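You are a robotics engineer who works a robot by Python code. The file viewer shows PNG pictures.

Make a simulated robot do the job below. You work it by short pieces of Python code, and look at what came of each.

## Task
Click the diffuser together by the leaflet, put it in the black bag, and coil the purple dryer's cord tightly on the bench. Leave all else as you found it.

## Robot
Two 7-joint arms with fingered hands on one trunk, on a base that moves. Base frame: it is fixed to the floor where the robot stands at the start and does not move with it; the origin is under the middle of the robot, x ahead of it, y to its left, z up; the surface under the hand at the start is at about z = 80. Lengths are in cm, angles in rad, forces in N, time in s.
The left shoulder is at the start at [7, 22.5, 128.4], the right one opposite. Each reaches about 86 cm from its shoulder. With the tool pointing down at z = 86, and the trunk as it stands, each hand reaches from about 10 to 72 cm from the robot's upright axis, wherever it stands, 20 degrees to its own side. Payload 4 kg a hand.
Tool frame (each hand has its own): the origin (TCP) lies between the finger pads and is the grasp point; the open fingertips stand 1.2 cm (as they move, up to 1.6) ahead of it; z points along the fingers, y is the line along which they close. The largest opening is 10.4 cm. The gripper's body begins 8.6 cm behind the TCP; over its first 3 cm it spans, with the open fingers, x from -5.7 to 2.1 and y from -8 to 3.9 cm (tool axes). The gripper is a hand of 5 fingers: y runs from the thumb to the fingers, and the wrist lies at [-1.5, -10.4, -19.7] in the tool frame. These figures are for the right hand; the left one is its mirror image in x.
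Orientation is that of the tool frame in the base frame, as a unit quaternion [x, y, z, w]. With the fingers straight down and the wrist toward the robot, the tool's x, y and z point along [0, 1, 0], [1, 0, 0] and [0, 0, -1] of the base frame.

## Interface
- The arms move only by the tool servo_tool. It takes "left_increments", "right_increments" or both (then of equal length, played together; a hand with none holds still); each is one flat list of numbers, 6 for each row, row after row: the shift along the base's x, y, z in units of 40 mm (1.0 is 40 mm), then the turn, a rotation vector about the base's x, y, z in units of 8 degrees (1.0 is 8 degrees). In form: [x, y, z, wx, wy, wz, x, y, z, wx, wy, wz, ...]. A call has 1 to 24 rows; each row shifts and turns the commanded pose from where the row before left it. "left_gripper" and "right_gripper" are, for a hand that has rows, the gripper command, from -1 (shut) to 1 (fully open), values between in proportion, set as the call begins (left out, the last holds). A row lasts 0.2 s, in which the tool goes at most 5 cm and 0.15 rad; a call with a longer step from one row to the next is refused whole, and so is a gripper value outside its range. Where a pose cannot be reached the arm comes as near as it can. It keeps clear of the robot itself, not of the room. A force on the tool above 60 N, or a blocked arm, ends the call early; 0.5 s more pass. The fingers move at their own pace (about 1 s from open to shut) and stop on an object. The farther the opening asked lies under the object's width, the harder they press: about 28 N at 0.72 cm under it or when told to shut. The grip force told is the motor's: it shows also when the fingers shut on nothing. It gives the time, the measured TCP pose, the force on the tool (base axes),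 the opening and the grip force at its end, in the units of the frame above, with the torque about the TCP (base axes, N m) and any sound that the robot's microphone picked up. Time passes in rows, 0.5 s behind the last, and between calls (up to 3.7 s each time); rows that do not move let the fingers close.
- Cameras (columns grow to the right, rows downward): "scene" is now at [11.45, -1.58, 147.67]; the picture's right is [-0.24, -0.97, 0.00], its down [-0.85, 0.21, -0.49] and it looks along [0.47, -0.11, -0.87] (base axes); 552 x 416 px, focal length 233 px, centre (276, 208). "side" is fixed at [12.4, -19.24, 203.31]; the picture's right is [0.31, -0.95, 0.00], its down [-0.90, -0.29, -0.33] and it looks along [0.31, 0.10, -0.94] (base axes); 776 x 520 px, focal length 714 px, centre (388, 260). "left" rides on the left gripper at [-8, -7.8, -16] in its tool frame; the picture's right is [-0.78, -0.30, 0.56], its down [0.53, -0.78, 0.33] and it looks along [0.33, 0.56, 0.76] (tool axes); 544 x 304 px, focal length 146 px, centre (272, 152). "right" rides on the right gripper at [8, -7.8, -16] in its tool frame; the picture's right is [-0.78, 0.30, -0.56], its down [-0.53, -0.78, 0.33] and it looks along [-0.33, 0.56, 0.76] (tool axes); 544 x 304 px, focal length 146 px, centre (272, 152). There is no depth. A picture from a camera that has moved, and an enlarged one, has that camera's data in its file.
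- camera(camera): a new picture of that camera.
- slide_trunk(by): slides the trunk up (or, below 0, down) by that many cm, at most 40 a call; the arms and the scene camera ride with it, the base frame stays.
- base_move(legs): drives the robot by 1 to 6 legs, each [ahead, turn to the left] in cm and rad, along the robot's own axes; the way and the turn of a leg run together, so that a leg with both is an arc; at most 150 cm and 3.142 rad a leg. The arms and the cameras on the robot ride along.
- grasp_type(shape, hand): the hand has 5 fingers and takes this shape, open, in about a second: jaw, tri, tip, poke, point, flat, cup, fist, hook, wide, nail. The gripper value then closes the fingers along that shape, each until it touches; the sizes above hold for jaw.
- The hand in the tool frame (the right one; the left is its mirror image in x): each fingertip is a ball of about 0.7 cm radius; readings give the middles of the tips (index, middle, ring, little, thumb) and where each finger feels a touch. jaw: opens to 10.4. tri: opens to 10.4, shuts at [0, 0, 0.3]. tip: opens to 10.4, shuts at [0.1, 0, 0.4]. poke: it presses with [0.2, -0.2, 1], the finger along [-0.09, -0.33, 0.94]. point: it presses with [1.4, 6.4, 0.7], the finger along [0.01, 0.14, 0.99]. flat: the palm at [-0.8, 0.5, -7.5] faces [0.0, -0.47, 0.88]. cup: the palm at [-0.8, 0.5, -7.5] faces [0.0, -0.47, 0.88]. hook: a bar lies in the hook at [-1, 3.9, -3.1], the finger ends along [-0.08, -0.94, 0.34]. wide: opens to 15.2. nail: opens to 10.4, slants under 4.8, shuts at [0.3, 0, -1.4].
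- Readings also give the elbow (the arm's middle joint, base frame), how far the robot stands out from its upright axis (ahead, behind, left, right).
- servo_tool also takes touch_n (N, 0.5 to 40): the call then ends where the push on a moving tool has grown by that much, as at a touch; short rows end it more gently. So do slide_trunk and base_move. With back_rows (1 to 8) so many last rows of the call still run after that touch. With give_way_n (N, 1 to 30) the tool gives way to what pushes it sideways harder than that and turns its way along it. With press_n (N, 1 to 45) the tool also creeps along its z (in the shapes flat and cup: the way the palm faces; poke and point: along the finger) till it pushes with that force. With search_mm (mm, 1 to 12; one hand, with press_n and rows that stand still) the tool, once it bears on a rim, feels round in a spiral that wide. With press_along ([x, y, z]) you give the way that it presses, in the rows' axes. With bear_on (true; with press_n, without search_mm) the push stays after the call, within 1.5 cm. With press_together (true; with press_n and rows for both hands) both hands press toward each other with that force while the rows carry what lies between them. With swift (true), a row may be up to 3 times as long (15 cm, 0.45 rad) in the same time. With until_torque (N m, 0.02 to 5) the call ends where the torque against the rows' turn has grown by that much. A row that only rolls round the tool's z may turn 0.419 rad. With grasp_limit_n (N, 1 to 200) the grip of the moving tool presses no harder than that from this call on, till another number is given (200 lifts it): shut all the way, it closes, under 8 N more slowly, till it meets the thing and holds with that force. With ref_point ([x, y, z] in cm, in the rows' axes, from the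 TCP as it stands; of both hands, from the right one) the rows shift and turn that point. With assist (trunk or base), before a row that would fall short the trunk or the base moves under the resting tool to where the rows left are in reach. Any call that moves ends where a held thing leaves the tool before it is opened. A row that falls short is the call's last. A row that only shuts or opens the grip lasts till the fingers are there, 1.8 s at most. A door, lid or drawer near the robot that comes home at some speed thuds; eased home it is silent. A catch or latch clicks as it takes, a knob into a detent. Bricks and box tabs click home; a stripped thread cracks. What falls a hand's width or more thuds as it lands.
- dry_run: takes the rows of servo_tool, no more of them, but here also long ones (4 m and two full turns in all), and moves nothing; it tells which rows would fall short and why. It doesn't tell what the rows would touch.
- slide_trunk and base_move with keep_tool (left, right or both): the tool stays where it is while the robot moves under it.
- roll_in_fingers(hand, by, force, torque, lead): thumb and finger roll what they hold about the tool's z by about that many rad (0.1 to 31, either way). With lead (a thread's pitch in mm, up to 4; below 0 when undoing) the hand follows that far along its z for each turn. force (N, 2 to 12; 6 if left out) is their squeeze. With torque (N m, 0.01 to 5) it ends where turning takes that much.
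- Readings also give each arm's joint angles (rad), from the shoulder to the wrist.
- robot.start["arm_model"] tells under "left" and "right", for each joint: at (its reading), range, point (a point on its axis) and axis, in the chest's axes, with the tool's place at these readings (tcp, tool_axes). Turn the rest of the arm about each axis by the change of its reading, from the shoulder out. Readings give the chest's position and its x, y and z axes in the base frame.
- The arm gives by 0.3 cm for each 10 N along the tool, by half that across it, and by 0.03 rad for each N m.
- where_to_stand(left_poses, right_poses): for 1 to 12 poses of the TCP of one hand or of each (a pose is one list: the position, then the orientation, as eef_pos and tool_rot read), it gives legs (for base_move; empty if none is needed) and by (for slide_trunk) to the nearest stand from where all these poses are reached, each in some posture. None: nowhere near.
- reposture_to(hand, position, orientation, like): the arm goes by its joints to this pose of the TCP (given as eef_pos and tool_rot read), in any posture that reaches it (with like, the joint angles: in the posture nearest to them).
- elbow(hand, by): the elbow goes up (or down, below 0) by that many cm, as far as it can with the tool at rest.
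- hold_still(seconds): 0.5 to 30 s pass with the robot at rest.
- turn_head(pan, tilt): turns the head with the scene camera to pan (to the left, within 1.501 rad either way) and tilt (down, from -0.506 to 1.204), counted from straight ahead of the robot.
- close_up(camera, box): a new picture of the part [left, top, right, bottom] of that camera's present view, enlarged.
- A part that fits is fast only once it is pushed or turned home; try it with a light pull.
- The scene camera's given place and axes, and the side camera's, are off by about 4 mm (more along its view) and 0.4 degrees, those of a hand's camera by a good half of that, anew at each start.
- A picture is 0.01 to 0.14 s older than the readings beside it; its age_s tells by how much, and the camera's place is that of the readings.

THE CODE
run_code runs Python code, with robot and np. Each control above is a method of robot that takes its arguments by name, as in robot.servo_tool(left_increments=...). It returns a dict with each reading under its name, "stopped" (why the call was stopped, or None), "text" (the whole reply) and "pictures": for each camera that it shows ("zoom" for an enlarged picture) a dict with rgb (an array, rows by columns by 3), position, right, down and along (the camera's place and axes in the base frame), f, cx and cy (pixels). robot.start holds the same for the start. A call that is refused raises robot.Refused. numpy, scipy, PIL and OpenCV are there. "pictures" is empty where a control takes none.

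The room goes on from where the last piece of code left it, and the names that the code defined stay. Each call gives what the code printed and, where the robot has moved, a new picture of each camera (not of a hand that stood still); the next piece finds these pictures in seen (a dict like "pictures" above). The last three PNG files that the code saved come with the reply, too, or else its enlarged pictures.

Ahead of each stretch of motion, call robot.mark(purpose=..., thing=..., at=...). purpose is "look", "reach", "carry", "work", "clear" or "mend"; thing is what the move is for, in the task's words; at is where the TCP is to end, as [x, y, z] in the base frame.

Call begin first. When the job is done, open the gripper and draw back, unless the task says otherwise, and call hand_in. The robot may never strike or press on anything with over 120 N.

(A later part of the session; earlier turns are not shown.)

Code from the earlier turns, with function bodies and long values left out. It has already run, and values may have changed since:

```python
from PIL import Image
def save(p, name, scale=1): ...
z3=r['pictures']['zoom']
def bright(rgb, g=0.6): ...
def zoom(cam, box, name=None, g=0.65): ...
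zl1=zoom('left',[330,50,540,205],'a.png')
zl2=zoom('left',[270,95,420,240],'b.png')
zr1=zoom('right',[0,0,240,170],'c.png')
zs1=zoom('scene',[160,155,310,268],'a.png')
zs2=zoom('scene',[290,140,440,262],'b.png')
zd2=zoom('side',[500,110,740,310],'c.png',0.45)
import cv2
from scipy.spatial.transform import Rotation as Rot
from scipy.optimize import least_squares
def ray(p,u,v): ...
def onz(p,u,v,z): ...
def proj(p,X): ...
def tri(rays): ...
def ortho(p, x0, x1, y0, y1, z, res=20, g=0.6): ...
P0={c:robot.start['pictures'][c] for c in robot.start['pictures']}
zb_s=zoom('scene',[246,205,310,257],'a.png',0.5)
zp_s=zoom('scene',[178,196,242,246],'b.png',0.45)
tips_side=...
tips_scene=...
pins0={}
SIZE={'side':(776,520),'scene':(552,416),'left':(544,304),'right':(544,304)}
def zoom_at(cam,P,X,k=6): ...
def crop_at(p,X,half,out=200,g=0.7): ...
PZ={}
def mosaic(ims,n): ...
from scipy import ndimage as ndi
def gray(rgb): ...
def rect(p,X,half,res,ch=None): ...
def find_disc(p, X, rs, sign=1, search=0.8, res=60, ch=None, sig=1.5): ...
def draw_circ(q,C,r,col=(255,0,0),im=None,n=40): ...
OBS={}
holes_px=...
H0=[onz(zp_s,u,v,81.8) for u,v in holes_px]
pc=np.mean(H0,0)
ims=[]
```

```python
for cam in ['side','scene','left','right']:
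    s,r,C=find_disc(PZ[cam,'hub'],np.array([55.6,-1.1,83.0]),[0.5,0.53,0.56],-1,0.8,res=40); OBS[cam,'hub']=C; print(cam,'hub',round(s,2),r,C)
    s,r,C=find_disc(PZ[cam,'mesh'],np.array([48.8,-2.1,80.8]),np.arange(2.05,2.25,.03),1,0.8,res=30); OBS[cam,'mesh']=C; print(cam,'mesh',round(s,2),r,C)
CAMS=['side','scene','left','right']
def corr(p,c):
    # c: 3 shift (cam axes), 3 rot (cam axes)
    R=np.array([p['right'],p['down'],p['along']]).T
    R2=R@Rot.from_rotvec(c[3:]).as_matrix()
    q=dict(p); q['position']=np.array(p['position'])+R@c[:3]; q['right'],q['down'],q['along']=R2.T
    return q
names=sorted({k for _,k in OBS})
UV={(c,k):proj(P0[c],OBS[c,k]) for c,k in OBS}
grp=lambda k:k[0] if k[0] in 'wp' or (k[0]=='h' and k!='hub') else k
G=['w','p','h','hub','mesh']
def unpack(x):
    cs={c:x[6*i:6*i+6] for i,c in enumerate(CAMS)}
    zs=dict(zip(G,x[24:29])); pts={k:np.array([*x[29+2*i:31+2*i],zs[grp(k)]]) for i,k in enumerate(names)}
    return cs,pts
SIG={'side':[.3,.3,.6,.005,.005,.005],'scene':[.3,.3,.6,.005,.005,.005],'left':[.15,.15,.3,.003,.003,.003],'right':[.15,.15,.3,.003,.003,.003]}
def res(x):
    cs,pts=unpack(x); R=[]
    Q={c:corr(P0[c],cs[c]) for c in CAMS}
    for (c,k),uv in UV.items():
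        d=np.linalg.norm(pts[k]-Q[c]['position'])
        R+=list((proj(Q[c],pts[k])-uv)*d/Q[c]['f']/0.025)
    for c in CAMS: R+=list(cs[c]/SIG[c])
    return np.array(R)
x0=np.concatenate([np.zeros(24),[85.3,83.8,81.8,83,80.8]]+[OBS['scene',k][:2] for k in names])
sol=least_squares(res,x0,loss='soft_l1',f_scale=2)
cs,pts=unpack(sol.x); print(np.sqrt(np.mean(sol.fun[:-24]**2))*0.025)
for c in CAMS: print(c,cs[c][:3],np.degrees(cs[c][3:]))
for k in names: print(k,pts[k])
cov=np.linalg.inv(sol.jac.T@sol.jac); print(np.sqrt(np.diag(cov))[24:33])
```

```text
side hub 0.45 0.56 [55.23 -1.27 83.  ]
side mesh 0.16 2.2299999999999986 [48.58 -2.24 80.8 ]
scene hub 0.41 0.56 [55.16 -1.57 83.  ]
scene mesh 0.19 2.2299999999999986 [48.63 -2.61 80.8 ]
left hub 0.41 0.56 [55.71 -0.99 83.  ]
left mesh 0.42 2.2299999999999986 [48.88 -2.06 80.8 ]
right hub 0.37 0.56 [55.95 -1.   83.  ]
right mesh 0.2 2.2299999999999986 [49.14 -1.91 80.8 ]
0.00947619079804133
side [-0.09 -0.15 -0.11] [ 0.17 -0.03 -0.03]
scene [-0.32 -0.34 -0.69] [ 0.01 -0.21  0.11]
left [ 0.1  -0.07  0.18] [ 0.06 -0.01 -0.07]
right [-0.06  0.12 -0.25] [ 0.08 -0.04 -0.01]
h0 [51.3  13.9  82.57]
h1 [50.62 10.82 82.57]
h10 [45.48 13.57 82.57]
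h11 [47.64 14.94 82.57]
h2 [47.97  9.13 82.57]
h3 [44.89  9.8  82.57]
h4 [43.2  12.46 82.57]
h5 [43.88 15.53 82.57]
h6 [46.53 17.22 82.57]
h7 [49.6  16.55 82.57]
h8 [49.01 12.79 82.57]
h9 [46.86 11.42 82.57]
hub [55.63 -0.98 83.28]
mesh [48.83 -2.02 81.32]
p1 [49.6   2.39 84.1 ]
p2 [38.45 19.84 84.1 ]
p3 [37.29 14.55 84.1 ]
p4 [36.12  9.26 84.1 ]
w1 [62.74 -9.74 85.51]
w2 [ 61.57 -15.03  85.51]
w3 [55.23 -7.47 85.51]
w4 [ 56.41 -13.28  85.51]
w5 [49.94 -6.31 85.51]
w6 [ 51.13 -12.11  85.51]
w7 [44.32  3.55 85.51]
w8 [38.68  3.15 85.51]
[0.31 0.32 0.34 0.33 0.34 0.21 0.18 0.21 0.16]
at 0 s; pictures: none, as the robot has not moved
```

```python
CS=dict(cs)
def cz(cam,X,k=6,P=None):
    P=P or CUR[cam]
    return corr(zoom_at(cam,corr(P,CS[cam]),X,k),CS[cam])
CUR=dict(P0)
def edge_pts(p,C,r,w=0.2,th=None,sign=0,n=72,sig=1.0,minv=1.0,colour=True):
    th=np.linspace(0,2*np.pi,n,endpoint=False) if th is None else th
    im=np.asarray(p['rgb']).astype(np.float32)
    im=cv2.GaussianBlur(im,(0,0),sig)
    d=(np.asarray(C)-p['position'])@p['along']; step=0.33*d/p['f']
    ds=np.arange(-w,w+1e-6,step)
    RR=r+ds[None,:]
    X=np.stack([C[0]+RR*np.cos(th)[:,None],C[1]+RR*np.sin(th)[:,None],np.full((len(th),len(ds)),C[2])],-1)
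    uv=proj(p,X)-0.5
    S=cv2.remap(im,uv[...,0].astype(np.float32),uv[...,1].astype(np.float32),cv2.INTER_CUBIC)
    Gd=np.gradient(S,axis=1)*3
    if sign==0: M=np.linalg.norm(Gd,axis=-1)
    else: M=-sign*Gd.mean(-1)*1.73
    out=[]
    Hh,Ww=im.shape[:2]
    for i in range(len(th)):
        if uv[i].min()<1 or uv[i,:,0].max()>Ww-2 or uv[i,:,1].max()>Hh-2: continue
        j=M[i].argmax()
        if 0<j<len(ds)-1 and M[i,j]>minv:
            den=(M[i,j-1]-2*M[i,j]+M[i,j+1]); dj=0.5*(M[i,j-1]-M[i,j+1])/den if den<0 else 0
            rr=r+ds[j]+dj*step
            out.append(proj(p,[C[0]+rr*np.cos(th[i]),C[1]+rr*np.sin(th[i]),C[2]]))
    return np.array(out).reshape(-1,2)
def onz_many(p,uv,z):
    d=np.array(p['along'])[None]+np.outer((uv[:,0]-p['cx'])/p['f'],p['right'])+np.outer((uv[:,1]-p['cy'])/p['f'],p['down'])
    return np.array(p['position'])[None]+d*((z-p['position'][2])/d[:,2])[:,None]
def fit_circle(ps,C,r,free='xyzr',ws=(0.3,0.12,0.08),sign=0,ths=None,minv=1.0):
    v=np.array([*C,r],float); idx=['xyzr'.index(c) for c in free]
    for w in ws:
        E=[edge_pts(p,v[:3],v[3],w,th=None if ths is None else ths[i],sign=sign,minv=minv) for i,p in enumerate(ps)]
        def f(x):
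            u=v.copy();u[idx]=x
            return np.concatenate([np.linalg.norm(onz_many(p,e,u[2])[:,:2]-u[:2],axis=1)-u[3] for p,e in zip(ps,E) if len(e)])
        s=least_squares(f,v[idx],loss='cauchy',f_scale=0.03); v[idx]=s.x
    return v,float(np.median(np.abs(s.fun))),[len(e) for e in E]
def far(p,C,half=80,near=False):
    a=np.arctan2(C[1]-p['position'][1],C[0]-p['position'][0])+(np.pi if near else 0)
    return a+np.radians(np.linspace(-half,half,40))
def show(ps,X,half,circs,name,out=380,g=0.55):
    ims=[]
    for p in ps:
        q=crop_at(p,X,half,out,g)
        for c,col in zip(circs,[(255,0,0),(0,255,0),(0,128,255),(255,255,0),(255,0,255),(0,255,255)]*4): draw_circ(q,c[:3],c[3],col,n=60)
        ims.append(q['rgb'])
    Image.fromarray(mosaic(ims,min(len(ims),3))).save(name)
B=np.array([37.5,-7,86])
pb=[cz('side',B,5),cz('scene',B,6),cz('left',B,2.2),cz('right',B,2)]
X,e=tri([ray(corr(zb_s,CS['scene']),266,193),ray(corr(zl1,CS['left']),400,213)]); print(X,e)
zb=zoom('side',[305,285,435,372]); zb=corr(zb,CS['side'])
print(tri([ray(corr(zb_s,CS['scene']),266,193),ray(zb,378,310)]))
print('inner',tri([ray(corr(zb_s,CS['scene']),266,236),ray(zb,382,342),ray(corr(zl1,CS['left']),356,226)]))
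for z in (86,87,88,89):
    print(z,onz(zb,378,310,z),fit_circle(pb[:3],onz(zb,378,310,z),5.5,ths=[far(p,B,90) for p in pb],ws=(0.6,0.3,0.1)))
```

```text
[36.57 -7.37 90.28] [0.07593541719103933, 0.07593541719103591]
(array([37.48, -7.55, 88.02]), [0.0038545320806061766, 0.0038545320806098594])
inner (array([37.44, -7.57, 84.29]), [0.053002436146763254, 0.013432429703923299, 0.04069163019419303])
86 [37.92 -7.35 86.  ] (array([37.59, -7.51, 87.89,  5.12]), 0.014975381497850382, [40, 17, 25])
87 [37.7  -7.45 87.  ] (array([37.44, -7.57, 88.49,  5.1 ]), 0.00861466713360004, [40, 40, 40])
88 [37.48 -7.55 88.  ] (array([37.44, -7.57, 88.5 ,  5.09]), 0.009290061343260714, [40, 40, 40])
89 [37.27 -7.65 89.  ] (array([37.22, -7.63, 88.76,  5.21]), 0.022348869173610453, [32, 25, 32])
at 0 s; pictures: 076_zoom.png, 077_zoom.png, 078_zoom.png
```

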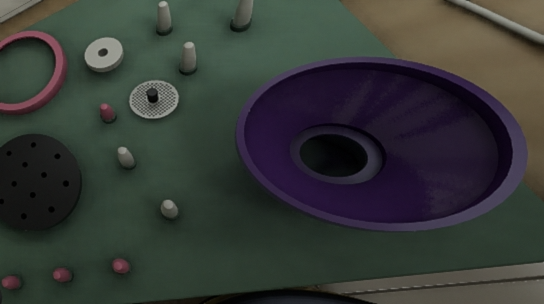

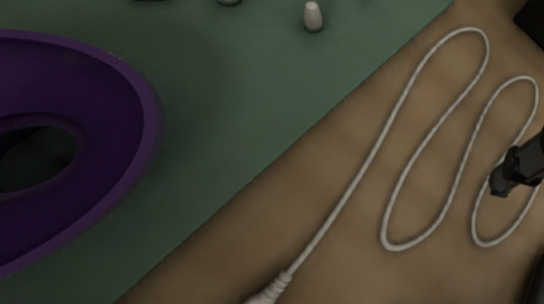

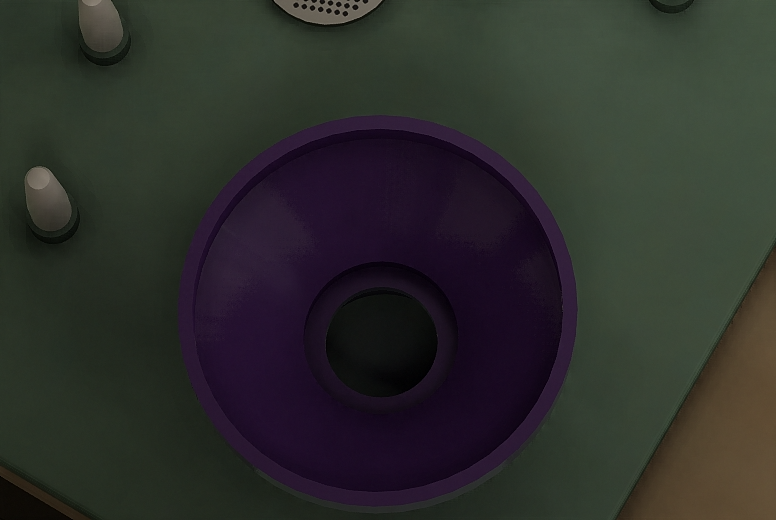

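```python
Bc=np.array([37.44,-7.57])
c1=fit_circle(pb[:3],[*Bc,88.5],5.1,ths=[far(p,B,90) for p in pb],ws=(0.15,0.1));print('rim in',c1)
c2=fit_circle(pb[:3],[*Bc,88.5],5.5,'r',ths=[far(p,B,90) for p in pb],ws=(0.2,0.1));print('rim out',c2)
c3=fit_circle(pb[:3],[*Bc,84.6],1.62,'zr',ws=(0.3,0.15,0.1));print('seat in',c3)
c4=fit_circle(pb[:3],[*Bc,84.9],2.2,'zr',ths=[far(p,B,100) for p in pb],ws=(0.2,0.1));print('seat top',c4)
c5=fit_circle(pb[:3],[*Bc,87.7],5.1,'z',ths=[far(p,B,50) for p in pb],ws=(0.2,0.1));print('wall bottom',c5)
show(pb[:3],np.array([*Bc,87]),7,[c[0] for c in (c1,c2,c3,c4,c5)],'a.png',420,0.45)
pp=[corr(PZ[c,'plate'],CS[c]) for c in ['side','scene','left']]
Pc=np.mean([pts['h%d'%i] for i in range(12)],0);print(Pc,[round(float(np.linalg.norm(pts['h%d'%i]-Pc)),2) for i in range(12)])
d1=fit_circle(pp,Pc,5.5,'r',ths=[far(p,Pc,80) for p in pp]);print('plate',d1)
d2=fit_circle(pp,Pc-[0,0,1.2],d1[0][3],'z',ths=[far(p,Pc,50,True) for p in pp],ws=(0.25,0.1));print('plate low',d2)
show(pp,Pc,8,[d1[0],d2[0]],'b.png',420,0.45)
Rc,e=tri([ray(corr(z3,CS['side']),369,86),ray(corr(zl2,CS['left']),193,64),ray(corr(zr1,CS['right']),127,57)]);print(Rc,e)
pr=[cz('side',Rc,5),cz('scene',Rc,6),cz('left',Rc,4),cz('right',Rc,2.5)]
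show(pr,Rc,8,[],'c.png',420,0.6)
```

```text
rim in (array([37.44, -7.57, 88.49,  5.09]), 0.009200393146537422, [40, 40, 40])
rim out (array([37.44, -7.57, 88.5 ,  5.5 ]), 0.009981754151208833, [40, 40, 37])
seat in (array([37.44, -7.57, 84.26,  1.59]), 0.010963156845833488, [72, 72, 72])
seat top (array([37.44, -7.57, 84.89,  2.2 ]), 0.009796815546492699, [40, 38, 35])
wall bottom (array([37.44, -7.57, 87.5 ,  5.1 ]), 0.008794996531695354, [40, 40, 40])
[47.25 13.18 82.57] [4.11, 4.11, 4.11, 4.11, 4.11, 4.11, 4.11, 4.11, 1.8, 1.8, 1.81, 1.8]
plate (array([47.25, 13.18, 82.57,  5.5 ]), 0.009419142399762492, [37, 33, 39])
plate low (array([47.25, 13.18, 81.55,  5.5 ]), 0.008920081645074518, [39, 39, 39])
[60.42  7.35 83.49] [0.36717111640671835, 0.3004953087122442, 0.15769362995743857]
at 0 s; pictures: a.png, b.png, c.png
```

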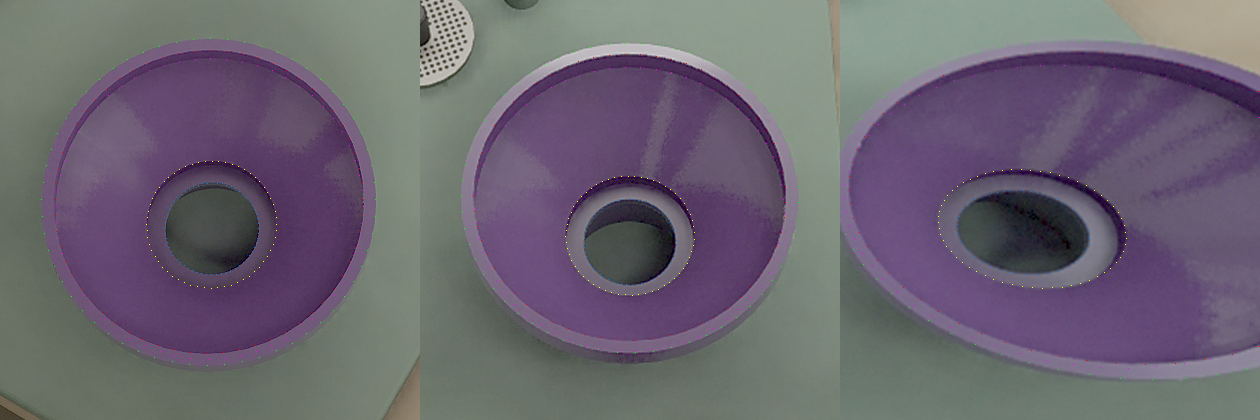

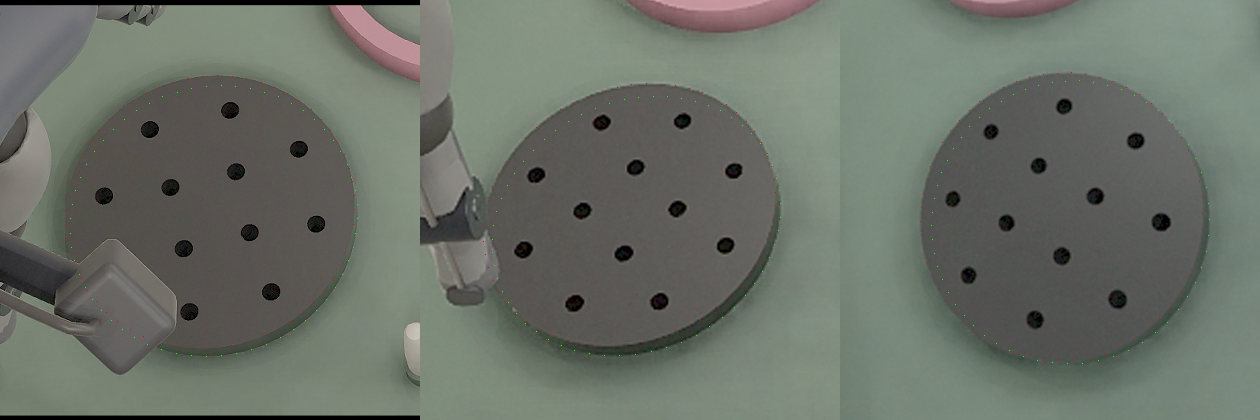

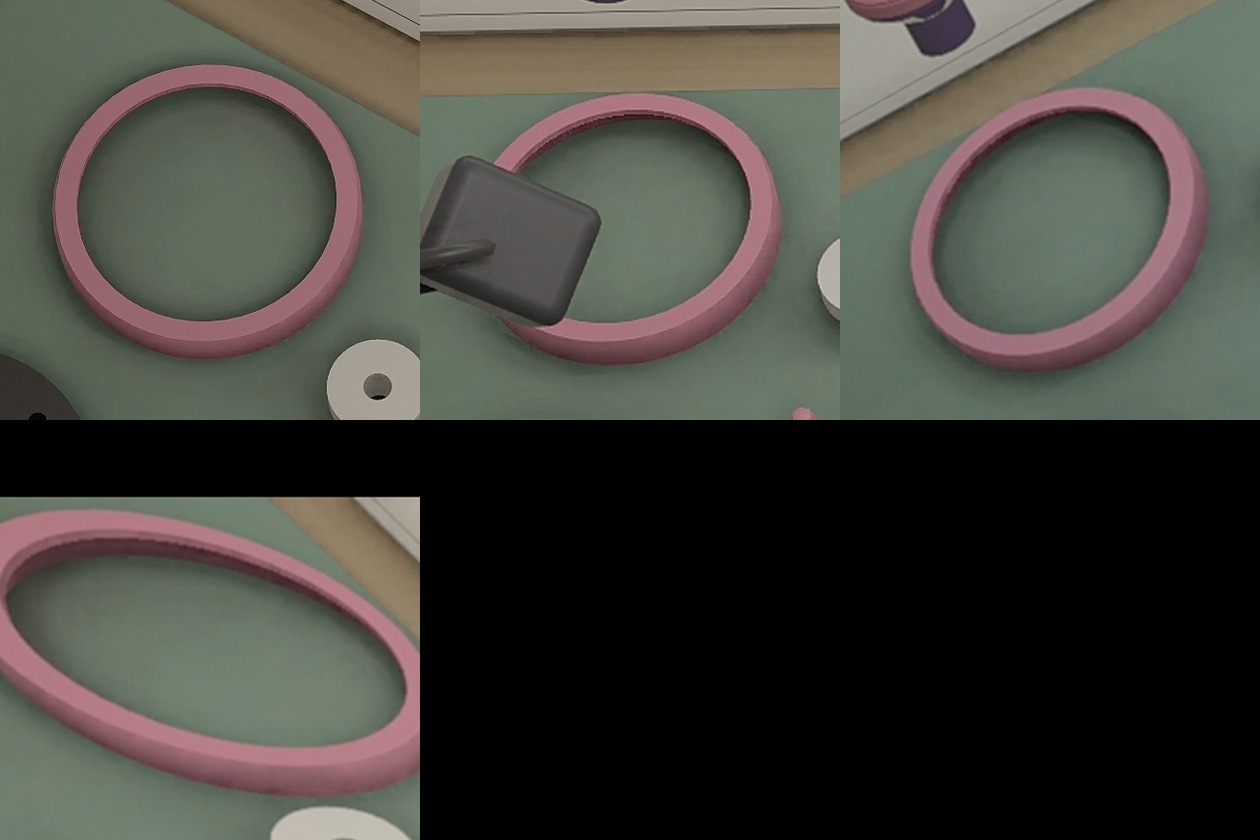

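```python
pr3=[pr[0],pr[2],pr[3]]
r1=fit_circle(pr3,[60.75,7.6,82.7],4.9,ths=[far(p,Rc,100,True) for p in pr3],ws=(0.45,0.2,0.1));print('ring in',r1)
r2=fit_circle(pr3,r1[0][:3],5.7,'r',ths=[far(p,Rc,60) for p in pr3],ws=(0.3,0.1));print('ring out top',r2)
r3=fit_circle(pr3,[*r1[0][:2],81.0],5.9,'zr',ths=[far(p,Rc,75,True) for p in pr3],ws=(0.3,0.1));print('ring low',r3)
show(pr3,Rc,8,[r1[0],r2[0],r3[0]],'a.png',420,0.6)
ph=[corr(PZ[c,'hub'],CS[c]) for c in CAMS]; pm=[corr(PZ[c,'mesh'],CS[c]) for c in CAMS]
Hc=pts['hub'];Mc=pts['mesh']
h1=fit_circle(ph,Hc,1.9,ws=(0.15,0.08),ths=[far(p,Hc,85) for p in ph]);print('hub',h1)
h2=fit_circle(ph,[*h1[0][:2],82.2],h1[0][3],'z',ths=[far(p,Hc,45,True) for p in ph],ws=(0.2,0.08));print('hub low',h2)
h3=fit_circle(ph,h1[0][:3],0.55,'r',ws=(0.1,0.05));print('hub hole',h3)
m1=fit_circle(pm,Mc,2.17,ws=(0.15,0.08),sign=1);print('mesh',m1)
m2=fit_circle(pm,[*m1[0][:2],82.8],0.5,'zr',ws=(0.2,0.08),ths=[far(p,Mc,80) for p in pm],sign=-1);print('post',m2)
m3=fit_circle(pm,[*m1[0][:2],81.0],m1[0][3],'z',ths=[far(p,Mc,45,True) for p in pm],ws=(0.1,0.06),sign=-1);print('mesh low',m3)
show(ph[1:],Hc,3.2,[h1[0],h2[0],h3[0]],'b.png',420,0.6)
show(pm[1:],Mc,3.2,[m1[0],m2[0],m3[0]],'c.png',420,0.6)
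```

```text
ring in (array([61.18,  7.85, 82.37,  4.99]), 0.013846792455416868, [40, 39, 39])
ring out top (array([61.18,  7.85, 82.37,  5.82]), 0.01488317174706033, [40, 38, 37])
ring low (array([61.18,  7.85, 80.83,  5.93]), 0.018662466439554493, [37, 34, 37])
hub (array([55.63, -0.99, 83.29,  1.9 ]), 0.0065482608926207275, [40, 40, 40, 40])
hub low (array([55.63, -0.99, 82.26,  1.9 ]), 0.0072545965264742, [40, 38, 40, 40])
hub hole (array([55.63, -0.99, 83.29,  0.53]), 0.007536178003762495, [72, 61, 68, 72])
mesh (array([48.81, -2.01, 81.26,  2.14]), 0.007671029584858546, [72, 72, 72, 72])
post (array([48.81, -2.01, 82.95,  0.5 ]), 0.0087992014111401, [38, 39, 38, 38])
mesh low (array([48.81, -2.01, 80.92,  2.14]), 0.010774105350563445, [40, 37, 40, 31])
at 0 s; pictures: a.png, b.png, c.png
```

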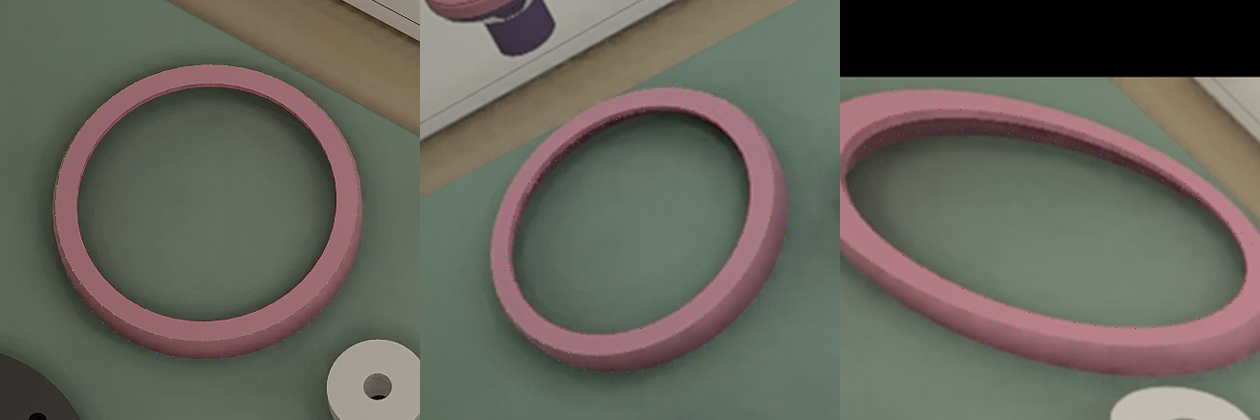

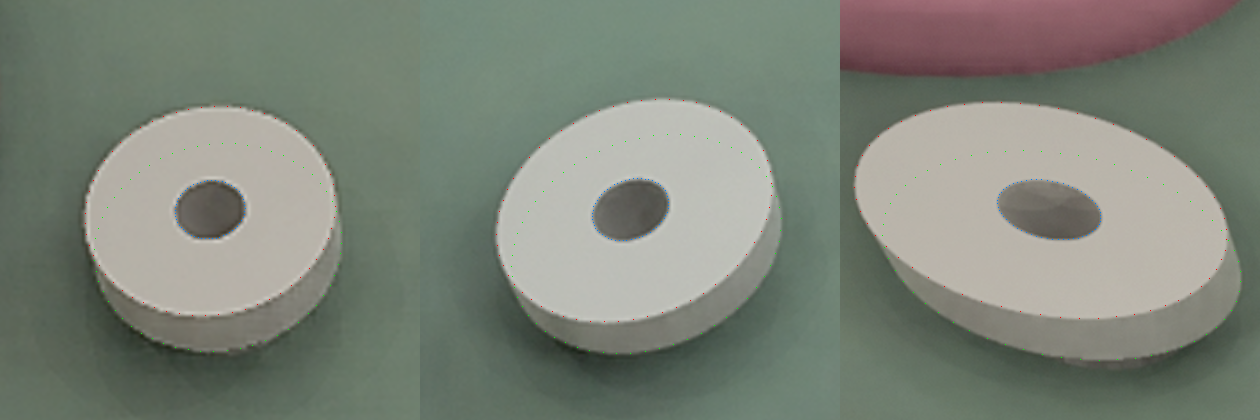

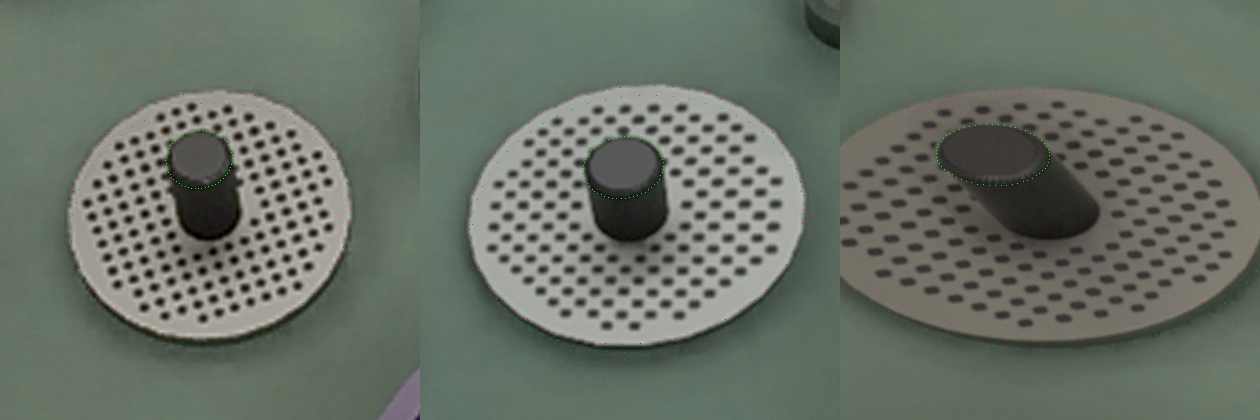

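```python
K={c:corr(P0[c],CS[c]) for c in CAMS}
# pin profile from holder rings
for k in ['w2','w5','p1']:
    ps=[corr(PZ[c,k],CS[c]) for c in CAMS]; X=pts[k]
    a=fit_circle(ps,[*X[:2],80.9],0.73,'zr',ths=[far(p,X,70,True) for p in ps],ws=(0.12,0.06),sign=-1)
    b=fit_circle(ps,[*X[:2],81.5],a[0][3],'z',ths=[far(p,X,50,True) for p in ps],ws=(0.1,0.05),sign=1)
    print(k,a,b)
    # silhouette half width versus height
    for z in np.arange(81.8,X[2],0.4):
        v=[]
        for p in ps[1:]:
            a0=np.arctan2(X[1]-p['position'][1],X[0]-p['position'][0])
            e=edge_pts(p,[*X[:2],z],0.52,0.25,th=np.array([a0+np.pi/2,a0-np.pi/2]))
            if len(e)==2: v.append(np.mean(np.linalg.norm(onz_many(p,e,z)[:,:2]-X[:2],axis=1)))
        print('  ',round(z,1),np.array(v))
zw=corr(zoom('side',[130,20,430,420],'a.png',0.5),CS['side'])
zw2=corr(zoom('scene',[100,40,320,340],'b.png',0.5),CS['scene'])
zbag=corr(zoom('scene',[296,58,406,168],'c.png',0.4),CS['scene'])
```

```text
w2 (array([ 61.57, -15.03,  80.88,   0.76]), 0.008567944209153744, [40, 38, 37, 40]) (array([ 61.57, -15.03,  81.66,   0.76]), 0.008038212136016798, [40, 27, 31, 40])
   81.8 [0.61 0.61]
   82.2 [0.59 0.58 0.6 ]
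   82.6 [0.51 0.59 0.62]
   83.0 [0.62 0.58 0.61]
   83.4 [0.56 0.56 0.45]
   83.8 [0.54 0.53 0.54]
   84.2 [0.5  0.51 0.51]
   84.6 [0.49 0.49 0.46]
   85.0 [0.38 0.46 0.44]
   85.4 [0.34 0.35 0.37]
w5 (array([49.94, -6.31, 80.9 ,  0.77]), 0.007433540806932426, [40, 32, 40, 40]) (array([49.94, -6.31, 81.68,  0.77]), 0.0063733419451570406, [40, 25, 40, 40])
   81.8 [0.58 0.61 0.61]
   82.2 [0.6  0.61 0.61]
   82.6 [0.6  0.61 0.61]
   83.0 [0.6  0.61 0.6 ]
   83.4 [0.55 0.47 0.57]
   83.8 [0.52 0.54]
   84.2 [0.49 0.5  0.51]
   84.6 [0.45 0.47 0.48]
   85.0 [0.45 0.45]
   85.4 [0.35 0.36 0.42]
p1 (array([49.6 ,  2.39, 80.89,  0.77]), 0.007037021858514292, [40, 36, 39, 40]) (array([49.6 ,  2.39, 81.68,  0.77]), 0.005953792735102381, [40, 31, 39, 40])
   81.8 [0.59 0.61 0.61]
   82.2 [0.58 0.6  0.6 ]
   82.6 [0.61 0.6  0.61]
   83.0 [0.6  0.61 0.6 ]
   83.4 [0.53 0.54 0.54]
   83.8 [0.3  0.46]
at 0 s; pictures: a.png, b.png, c.png
```

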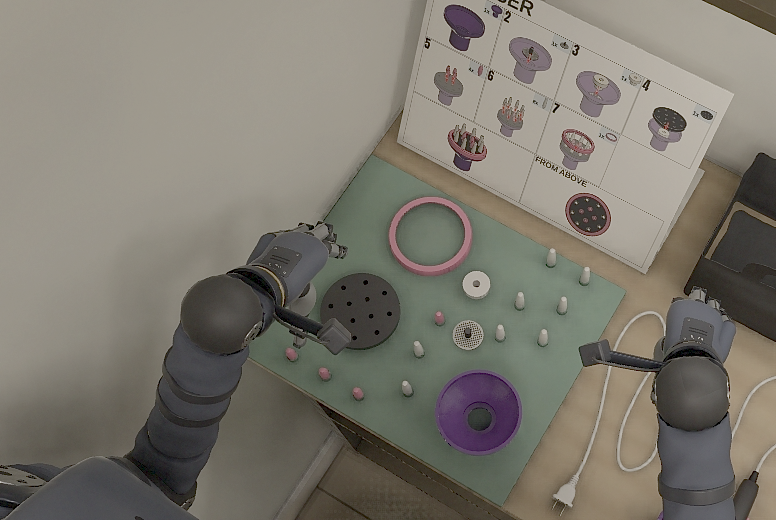

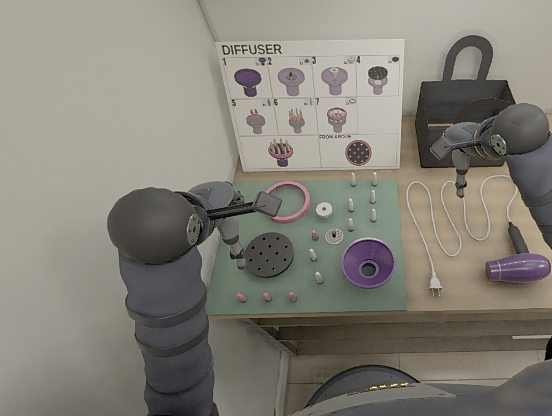

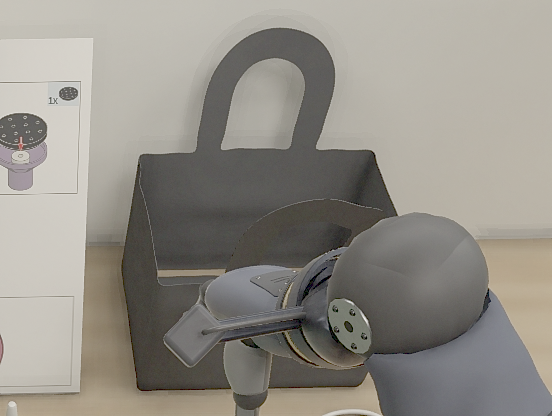

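```python
zd2c=corr(zd2,CS['side']); zs2c=corr(zs2,CS['scene'])
print('wall/bench',onz(zw,401,112,80.6),onz(zw,376,153,80.6),onz(zw,322,222,80.6),onz(zw2,240,150,80.6),onz(zw2,209,314,80.6))
print('bench front',onz(zw2,209,315,80.6),onz(zw2,406,311,80.6),onz(zw2,550,309,80.6),onz(zw,503,504,80.6))
print('leaf bottom',tri([ray(zw,397,141),ray(zw2,243,171)]),tri([ray(zw,645,273),ray(zw2,400,169)]))
print('leaf top R',tri([ray(zw,733,94),ray(zw2,404,39)]))
print('bag back L',tri([ray(zd2c,296,71),ray(zbag,139,155)]))
print('bag back R',tri([ray(zd2c,607,224),ray(zbag,373,151)]))
print('bag front L',tri([ray(zd2c,181,276),ray(zbag,159,285)]))
print('bag base front L',tri([ray(zd2c,144,352),ray(zbag,138,390)]))
print('bag base front R',tri([ray(zd2c,430,502),ray(zbag,364,385)]))
print('bag handle back',tri([ray(zd2c,480,27),ray(zbag,282,28)]))
print('bag handle front',tri([ray(zd2c,340,305),ray(zbag,325,199)]))
for z in (92,94,96): print('front R rim',onz(zd2c,503,442,z))
print('bag inner base', onz(zd2c,248,168,80.6),onz(zd2c,521,305,80.6))
im=ortho(K['side'],20,90,-60,35,80.8,res=10,g=0.55); Image.fromarray(im).save('a.png')
im=ortho(zs2c,20,70,-55,-10,81,res=16,g=0.7); Image.fromarray(im).save('b.png')
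```

```text
wall/bench [79.58 19.22 80.6 ] [71.82 20.35 80.6 ] [58.79 23.82 80.6 ] [82.57 18.51 80.6 ] [37.16 27.2  80.6 ]
bench front [36.94 27.2  80.6 ] [ 27.89 -13.35  80.6 ] [ 21.06 -43.07  80.6 ] [ 28.4  -13.73  80.6 ]
leaf bottom (array([74.7 , 18.09, 80.6 ]), [0.016002909056242007, 0.016002909056235012]) (array([ 65.56, -23.03,  80.37]), [0.1662529181917681, 0.1662529181917643])
leaf top R (array([ 80.17, -26.15, 106.49]), [0.007941027649928045, 0.007941027649932944])
bag back L (array([ 81.34, -32.5 ,  93.86]), [0.07093390545412029, 0.07093390545410143])
bag back R (array([ 76.41, -54.13,  94.04]), [0.0648798556930972, 0.0648798556931079])
bag front L (array([ 64.63, -28.81,  93.71]), [0.06949240123486564, 0.06949240123485557])
bag base front L (array([ 64.66, -28.94,  79.96]), [0.07158698129001215, 0.0715869812900135])
bag base front R (array([ 59.52, -50.4 ,  80.73]), [0.16570587073930884, 0.16570587073930412])
bag handle back (array([ 79.04, -41.45, 106.28]), [0.9356251156424376, 0.9356251156424228])
bag handle front (array([ 59.7 , -37.34, 105.06]), [0.6774556076622015, 0.677455607662192])
front R rim [ 60.63 -51.05  92.  ]
front R rim [ 59.77 -50.48  94.  ]
front R rim [ 58.9 -49.9  96. ]
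bag inner base [ 80.67 -32.62  80.6 ] [ 76.12 -53.62  80.6 ]
at 0 s; pictures: a.png, b.png
```

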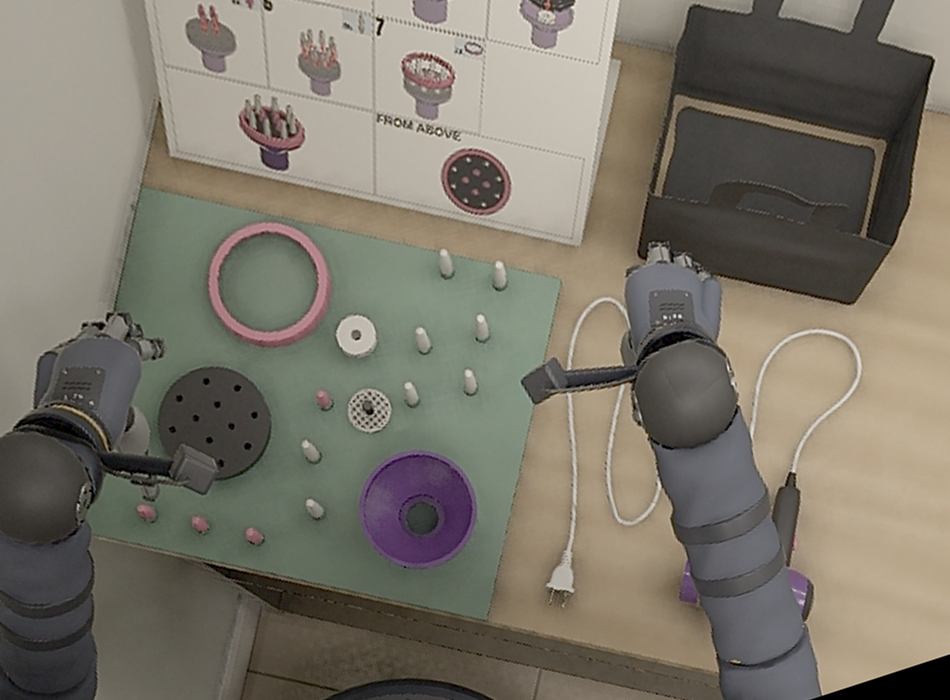

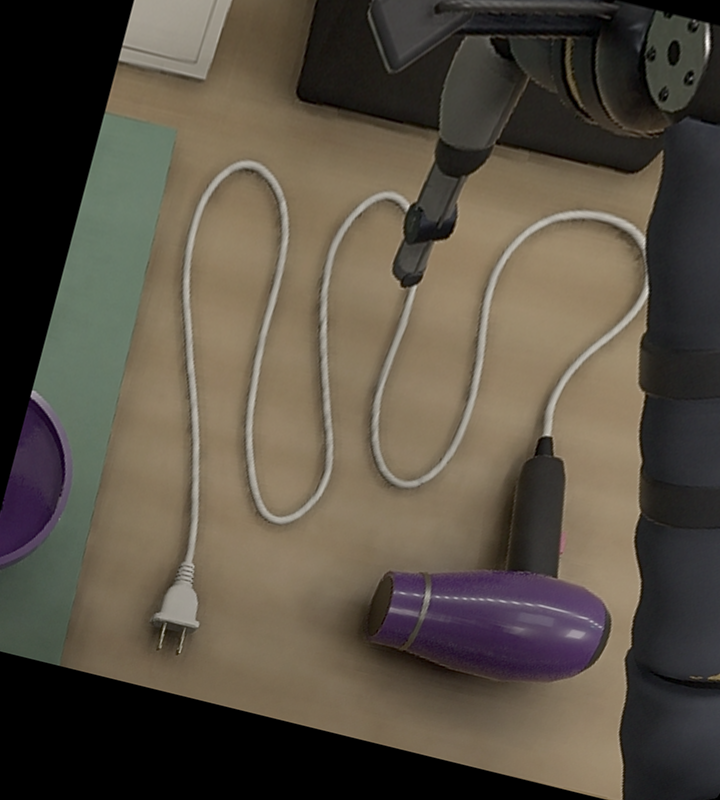

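```python
R0=Rot.from_quat([0.70710678,0.70710678,0,0])
def Rd(yaw=0,tilt=0):
    # fingers down, turned by yaw (deg) about z; tilt (deg) about the tool's y
    return Rot.from_euler('z',yaw,degrees=True)*R0*Rot.from_euler('y',tilt,degrees=True)
ST=robot.start
def pose(h,s=None):
    s=s or ST
    return np.array(s[h+'_eef_pos'],float),Rot.from_quat(s[h+'_tool_rot'])
def rows_between(p0,r0,p1,r1,n):
    d=(np.array(p1)-p0)/n/4; w=(r1*r0.inv()).as_rotvec()/n/np.radians(8)
    return [list(d)+list(w)]*n
def flat(rows): return [float(x) for r in rows for x in r]
p,r=pose('left')
d=robot.dry_run(left_increments=flat(rows_between(p,r,[48.8,-2,83],Rd(-30),10)))
print({k:v for k,v in d.items() if k!='pictures'})
p,r=pose('right')
d=robot.dry_run(right_increments=flat(rows_between(p,r,[37.4,-7.6,88],Rd(0,60),12)))
print({k:v for k,v in d.items() if k!='pictures'})
print(Rd(0,60).as_matrix())
d=robot.where_to_stand(left_poses=[[48.8,-2,83,*Rd(-30).as_quat()]])
print(d)
print(robot.start['text'])
print([m for m in dir(robot) if not m.startswith('_')])
```

```text
{'stopped': None, 'text': 'every row is in reach\nleft fingertips at the last pose, as now bent (base frame): [[53.5, -5.4, 82.8], [54.4, -4.0, 82.7], [55.4, -2.6, 83.1], [55.9, -1.1, 85.0], [43.7, 1.0, 82.9]]', 'every row is in reach': '', 'left fingertips at the last pose, as now bent (base frame)': [[53.5, -5.4, 82.8], [54.4, -4.0, 82.7], [55.4, -2.6, 83.1], [55.9, -1.1, 85.0], [43.7, 1.0, 82.9]]}
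{'stopped': None, 'text': 'every row is in reach\nright fingertips at the last pose, as now bent (base frame): [[43.2, -7.2, 88.4], [43.3, -7.9, 86.8], [43.3, -9.1, 85.6], [43.1, -11.5, 85.2], [31.5, -7.6, 87.9]]', 'every row is in reach': '', 'right fingertips at the last pose, as now bent (base frame)': [[43.2, -7.2, 88.4], [43.3, -7.9, 86.8], [43.3, -9.1, 85.6], [43.1, -11.5, 85.2], [31.5, -7.6, 87.9]]}
[[ 0.    1.    0.  ]
 [ 0.5   0.    0.87]
 [ 0.87  0.   -0.5 ]]
{'stopped': None, 'text': 'legs: []\nby: 0.0', 'legs': [], 'by': 0.0, 'pictures': {}}
time_s: 0.0
left_eef_pos: [42.07, 13.16, 101.9]
left_tool_rot: [0.707, 0.707, 0.0, 0.0]
left_wrist_force: [0.0, -0.5, 0.1]
left_moment: [-0.03, -0.01, -0.01]
left_gripper_width: 10.34
left_finger_force: 0.0
left_shape: jaw
left_fingertips: [[-0.58, 5.75, 0.35], [1.02, 5.93, 0.41], [2.81, 6.04, 0.03], [4.39, 5.76, -1.97], [0.06, -5.85, 0.24]]
left_joint angles: [0.215, 0.07, -0.363, 2.41, -0.098, -1.981, 0.319]
left_elbow: [15.76, 24.3, 96.68]
right_eef_pos: [49.99, -27.82, 96.52]
right_tool_rot: [0.707, 0.707, 0.0, 0.0]
right_wrist_force: [0.3, -0.9, -0.3]
right_moment: [0.01, -0.07, -0.01]
right_gripper_width: 10.38
right_finger_force: 0.0
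right_shape: jaw
right_fingertips: [[0.61, 5.75, 0.25], [-1.12, 5.87, 0.34], [-2.86, 5.89, -0.03], [-4.26, 5.72, -1.97], [0.09, -5.92, 0.19]]
right_joint angles: [0.194, 0.55, -0.124, 2.096, 0.426, -1.531, 0.361]
right_elbow: [14.31, -39.73, 100.85]
trunk travel left (down, up): [-77.9, 16.1]
robot x, y, heading: [-0.01, -0.12, 0.001]
stands out: [57.6, 27.0, 30.8, 47.0]
chest position: [0.02, 0.08, 128.39]
chest axes: [[1.0, 0.0, -0.0001], [0.0, 1.0, 0.0001], [0.0001, -0.0001, 1.0]]
head pan, tilt: [-0.239, 1.063]
['Refused', 'start']
at 0 s; pictures: scene, side
```

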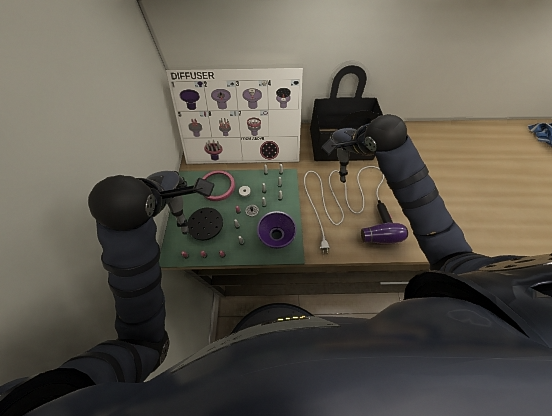

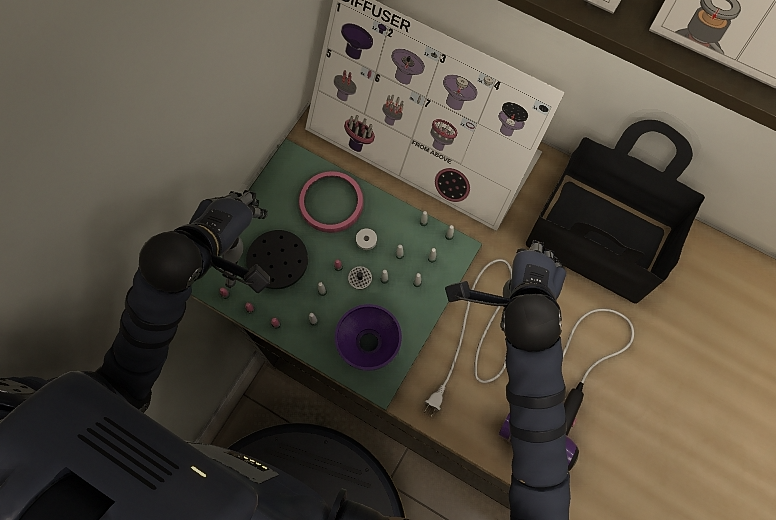

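```python
robot.mark(purpose='look',thing='floor beside the bench',at=[50,-27.8,96.5])
r=robot.turn_head(pan=-1.5,tilt=0.85)
print(r['text'])
```

```text
time_s: 1.8
left_eef_pos: [42.07, 13.16, 101.91]
left_tool_rot: [0.707, 0.707, 0.0, 0.0]
left_wrist_force: [0.1, -0.2, -1.1]
left_moment: [-0.01, -0.02, 0.0]
left_gripper_width: 10.34
left_finger_force: 0.1
left_shape: jaw
left_fingertips: [[-0.58, 5.75, 0.35], [1.02, 5.93, 0.41], [2.81, 6.04, 0.03], [4.39, 5.76, -1.97], [0.06, -5.85, 0.24]]
left_joint angles: [0.215, 0.07, -0.363, 2.41, -0.098, -1.981, 0.319]
left_elbow: [15.76, 24.3, 96.68]
right_eef_pos: [49.99, -27.82, 96.52]
right_tool_rot: [0.707, 0.707, 0.0, 0.0]
right_wrist_force: [-0.1, 0.9, -0.5]
right_moment: [0.0, -0.01, -0.02]
right_gripper_width: 10.38
right_finger_force: 0.0
right_shape: jaw
right_fingertips: [[0.61, 5.75, 0.25], [-1.12, 5.87, 0.34], [-2.86, 5.89, -0.03], [-4.26, 5.72, -1.97], [0.09, -5.92, 0.19]]
right_joint angles: [0.194, 0.55, -0.124, 2.096, 0.426, -1.531, 0.361]
right_elbow: [14.31, -39.73, 100.85]
trunk travel left (down, up): [-77.9, 16.1]
robot x, y, heading: [-0.01, -0.12, 0.001]
stands out: [57.6, 27.0, 30.8, 47.0]
chest position: [0.01, 0.08, 128.39]
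chest axes: [[1.0, 0.0, -0.0001], [0.0, 1.0, 0.0001], [0.0001, -0.0001, 1.0]]
head pan, tilt: [-1.497, 0.848]
at 2 s; pictures: scene, side
```

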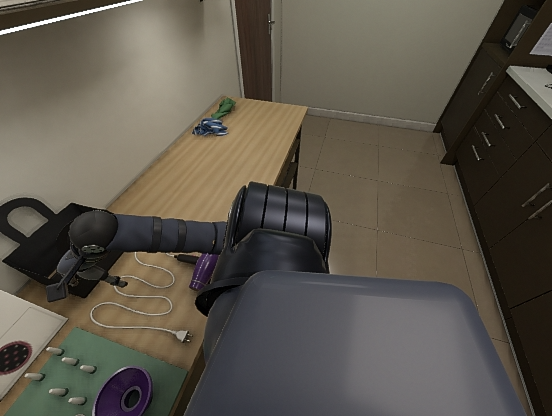

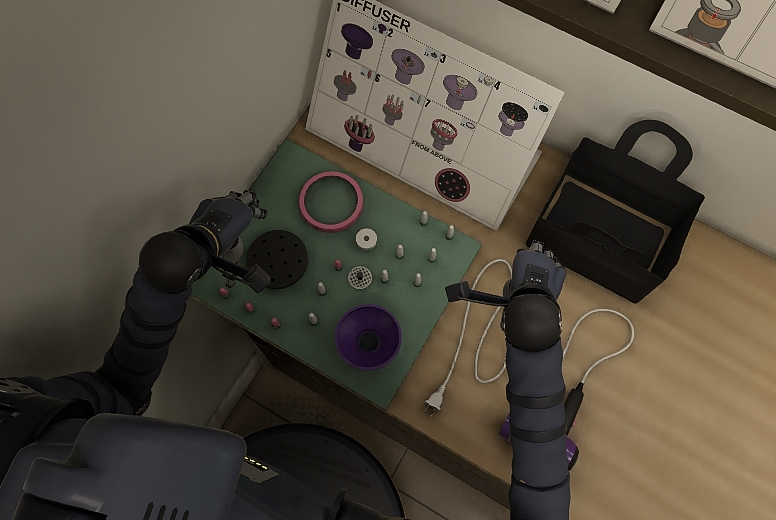

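```python
U=np.array([np.cos(np.radians(-12.7)),np.sin(np.radians(-12.7))]);N=np.array([-U[1],U[0]])
def un(X): return np.array([X[:2]@U,X[:2]@N,*X[2:]])
def xy(u,n,*z): return np.array([*(u*U+n*N),*z])
ps=corr(seen['scene'],CS['scene'])
for uv in [(500,335),(455,168),(520,385)]: print('cab',un(onz(ps,*uv,0)))
print('bench far edge',un(onz(ps,307,107,80.3)),un(onz(ps,222,97,80.3)))
print('shelf',[un(onz(K['side'],600,45,z)) for z in (120,135,150)],[un(onz(ps,60,18,z)) for z in (120,135,150)])
z=corr(zoom('side',[190,330,520,520],'a.png',0.4),CS['side'])
for k in pts:
    if k[0] in 'wp' or k in('hub','mesh'): print(k,un(pts[k]))
```

```text
cab [-105.74  -76.2     0.  ]
cab [-109.95 -235.32    0.  ]
cab [-108.28  -52.88    0.  ]
bench far edge [  31.75 -153.15   80.3 ] [  90.66 -151.11   80.3 ]
shelf [array([ 83.95,  -9.97, 120.  ]), array([ 71.8 , -11.04, 135.  ]), array([ 59.66, -12.11, 150.  ])] [array([ 187.76, -141.9 ,  120.  ]), array([ 97.53, -73.98, 135.  ]), array([  7.29,  -6.07, 150.  ])]
hub [54.49 11.27 83.28]
mesh [48.08  8.77 81.32]
p1 [47.86 13.23 84.1 ]
p2 [33.15 27.81 84.1 ]
p3 [33.18 22.4  84.1 ]
p4 [33.2  16.98 84.1 ]
w1 [63.34  4.29 85.51]
w2 [63.37 -1.12 85.51]
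w3 [55.52  4.85 85.51]
w4 [57.95 -0.55 85.51]
w5 [50.11  4.83 85.51]
w6 [52.54 -0.57 85.51]
w7 [42.45 13.21 85.51]
w8 [37.04 11.58 85.51]
at 2 s; pictures: a.png
```

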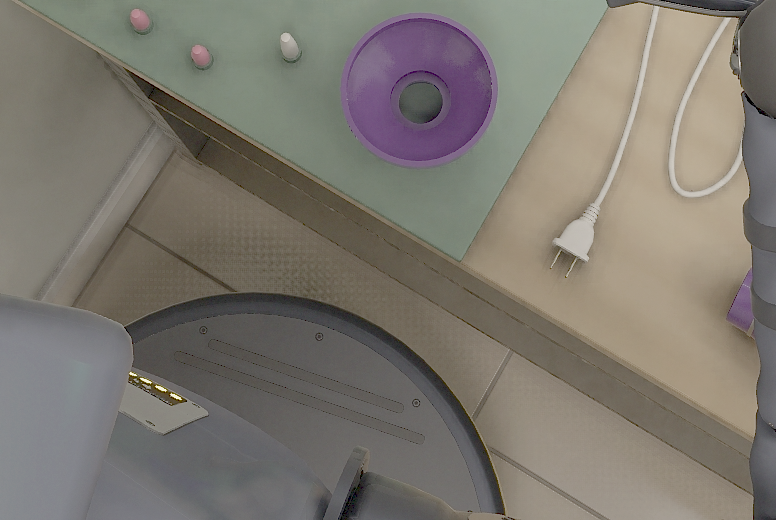

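```python
def sim_legs(legs,x=0,y=0,h=0):
    for d,t in legs:
        for i in range(100):
            x+=d/100*np.cos(h+t/200);y+=d/100*np.sin(h+t/200);h+=t/100
    return un(np.array([x,y])),np.degrees(h)
legs=[[-21,0],[-2,-0.8],[21,0],[4.5,0.578]]
print(sim_legs(legs))
robot.mark(purpose='reach',thing='diffuser parts',at=[39.5,-14.5,101.9])
r=robot.turn_head(pan=0.35,tilt=1.05)
r=robot.base_move(legs=legs)
ST=r
print(r['text'])
```

```text
(array([ -0.56, -17.02]), np.float64(-12.719663051904268))
time_s: 10.8
left_eef_pos: [39.42, -12.79, 101.96]
left_tool_rot: [0.781, 0.625, 0.0, 0.0]
left_wrist_force: [0.6, -0.2, 0.2]
left_moment: [-0.02, 0.04, -0.02]
left_gripper_width: 10.34
left_finger_force: 0.0
left_shape: jaw
left_fingertips: [[-0.58, 5.75, 0.35], [1.02, 5.93, 0.41], [2.81, 6.04, 0.03], [4.39, 5.76, -1.97], [0.06, -5.85, 0.24]]
left_joint angles: [0.213, 0.07, -0.363, 2.41, -0.098, -1.979, 0.319]
left_elbow: [16.56, 3.51, 96.64]
right_eef_pos: [38.26, -54.51, 96.5]
right_tool_rot: [0.78, 0.626, 0.0, 0.001]
right_wrist_force: [-0.6, 0.1, 0.8]
right_moment: [-0.01, 0.0, 0.01]
right_gripper_width: 10.39
right_finger_force: 0.1
right_shape: jaw
right_fingertips: [[0.61, 5.75, 0.25], [-1.12, 5.87, 0.34], [-2.86, 5.89, -0.03], [-4.26, 5.72, -1.97], [0.09, -5.92, 0.19]]
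right_joint angles: [0.194, 0.55, -0.124, 2.098, 0.426, -1.531, 0.361]
right_elbow: [0.98, -58.1, 101.11]
trunk travel left (down, up): [-77.9, 16.1]
robot x, y, heading: [-4.51, -16.52, -0.22]
stands out: [57.6, 27.0, 30.8, 47.0]
chest position: [-4.49, -16.58, 128.37]
chest axes: [[0.9761, -0.2173, 0.0005], [0.2173, 0.9761, 0.0005], [-0.0006, -0.0004, 1.0]]
head pan, tilt: [0.351, 1.051]
at 11 s; pictures: scene, right, left, side
```

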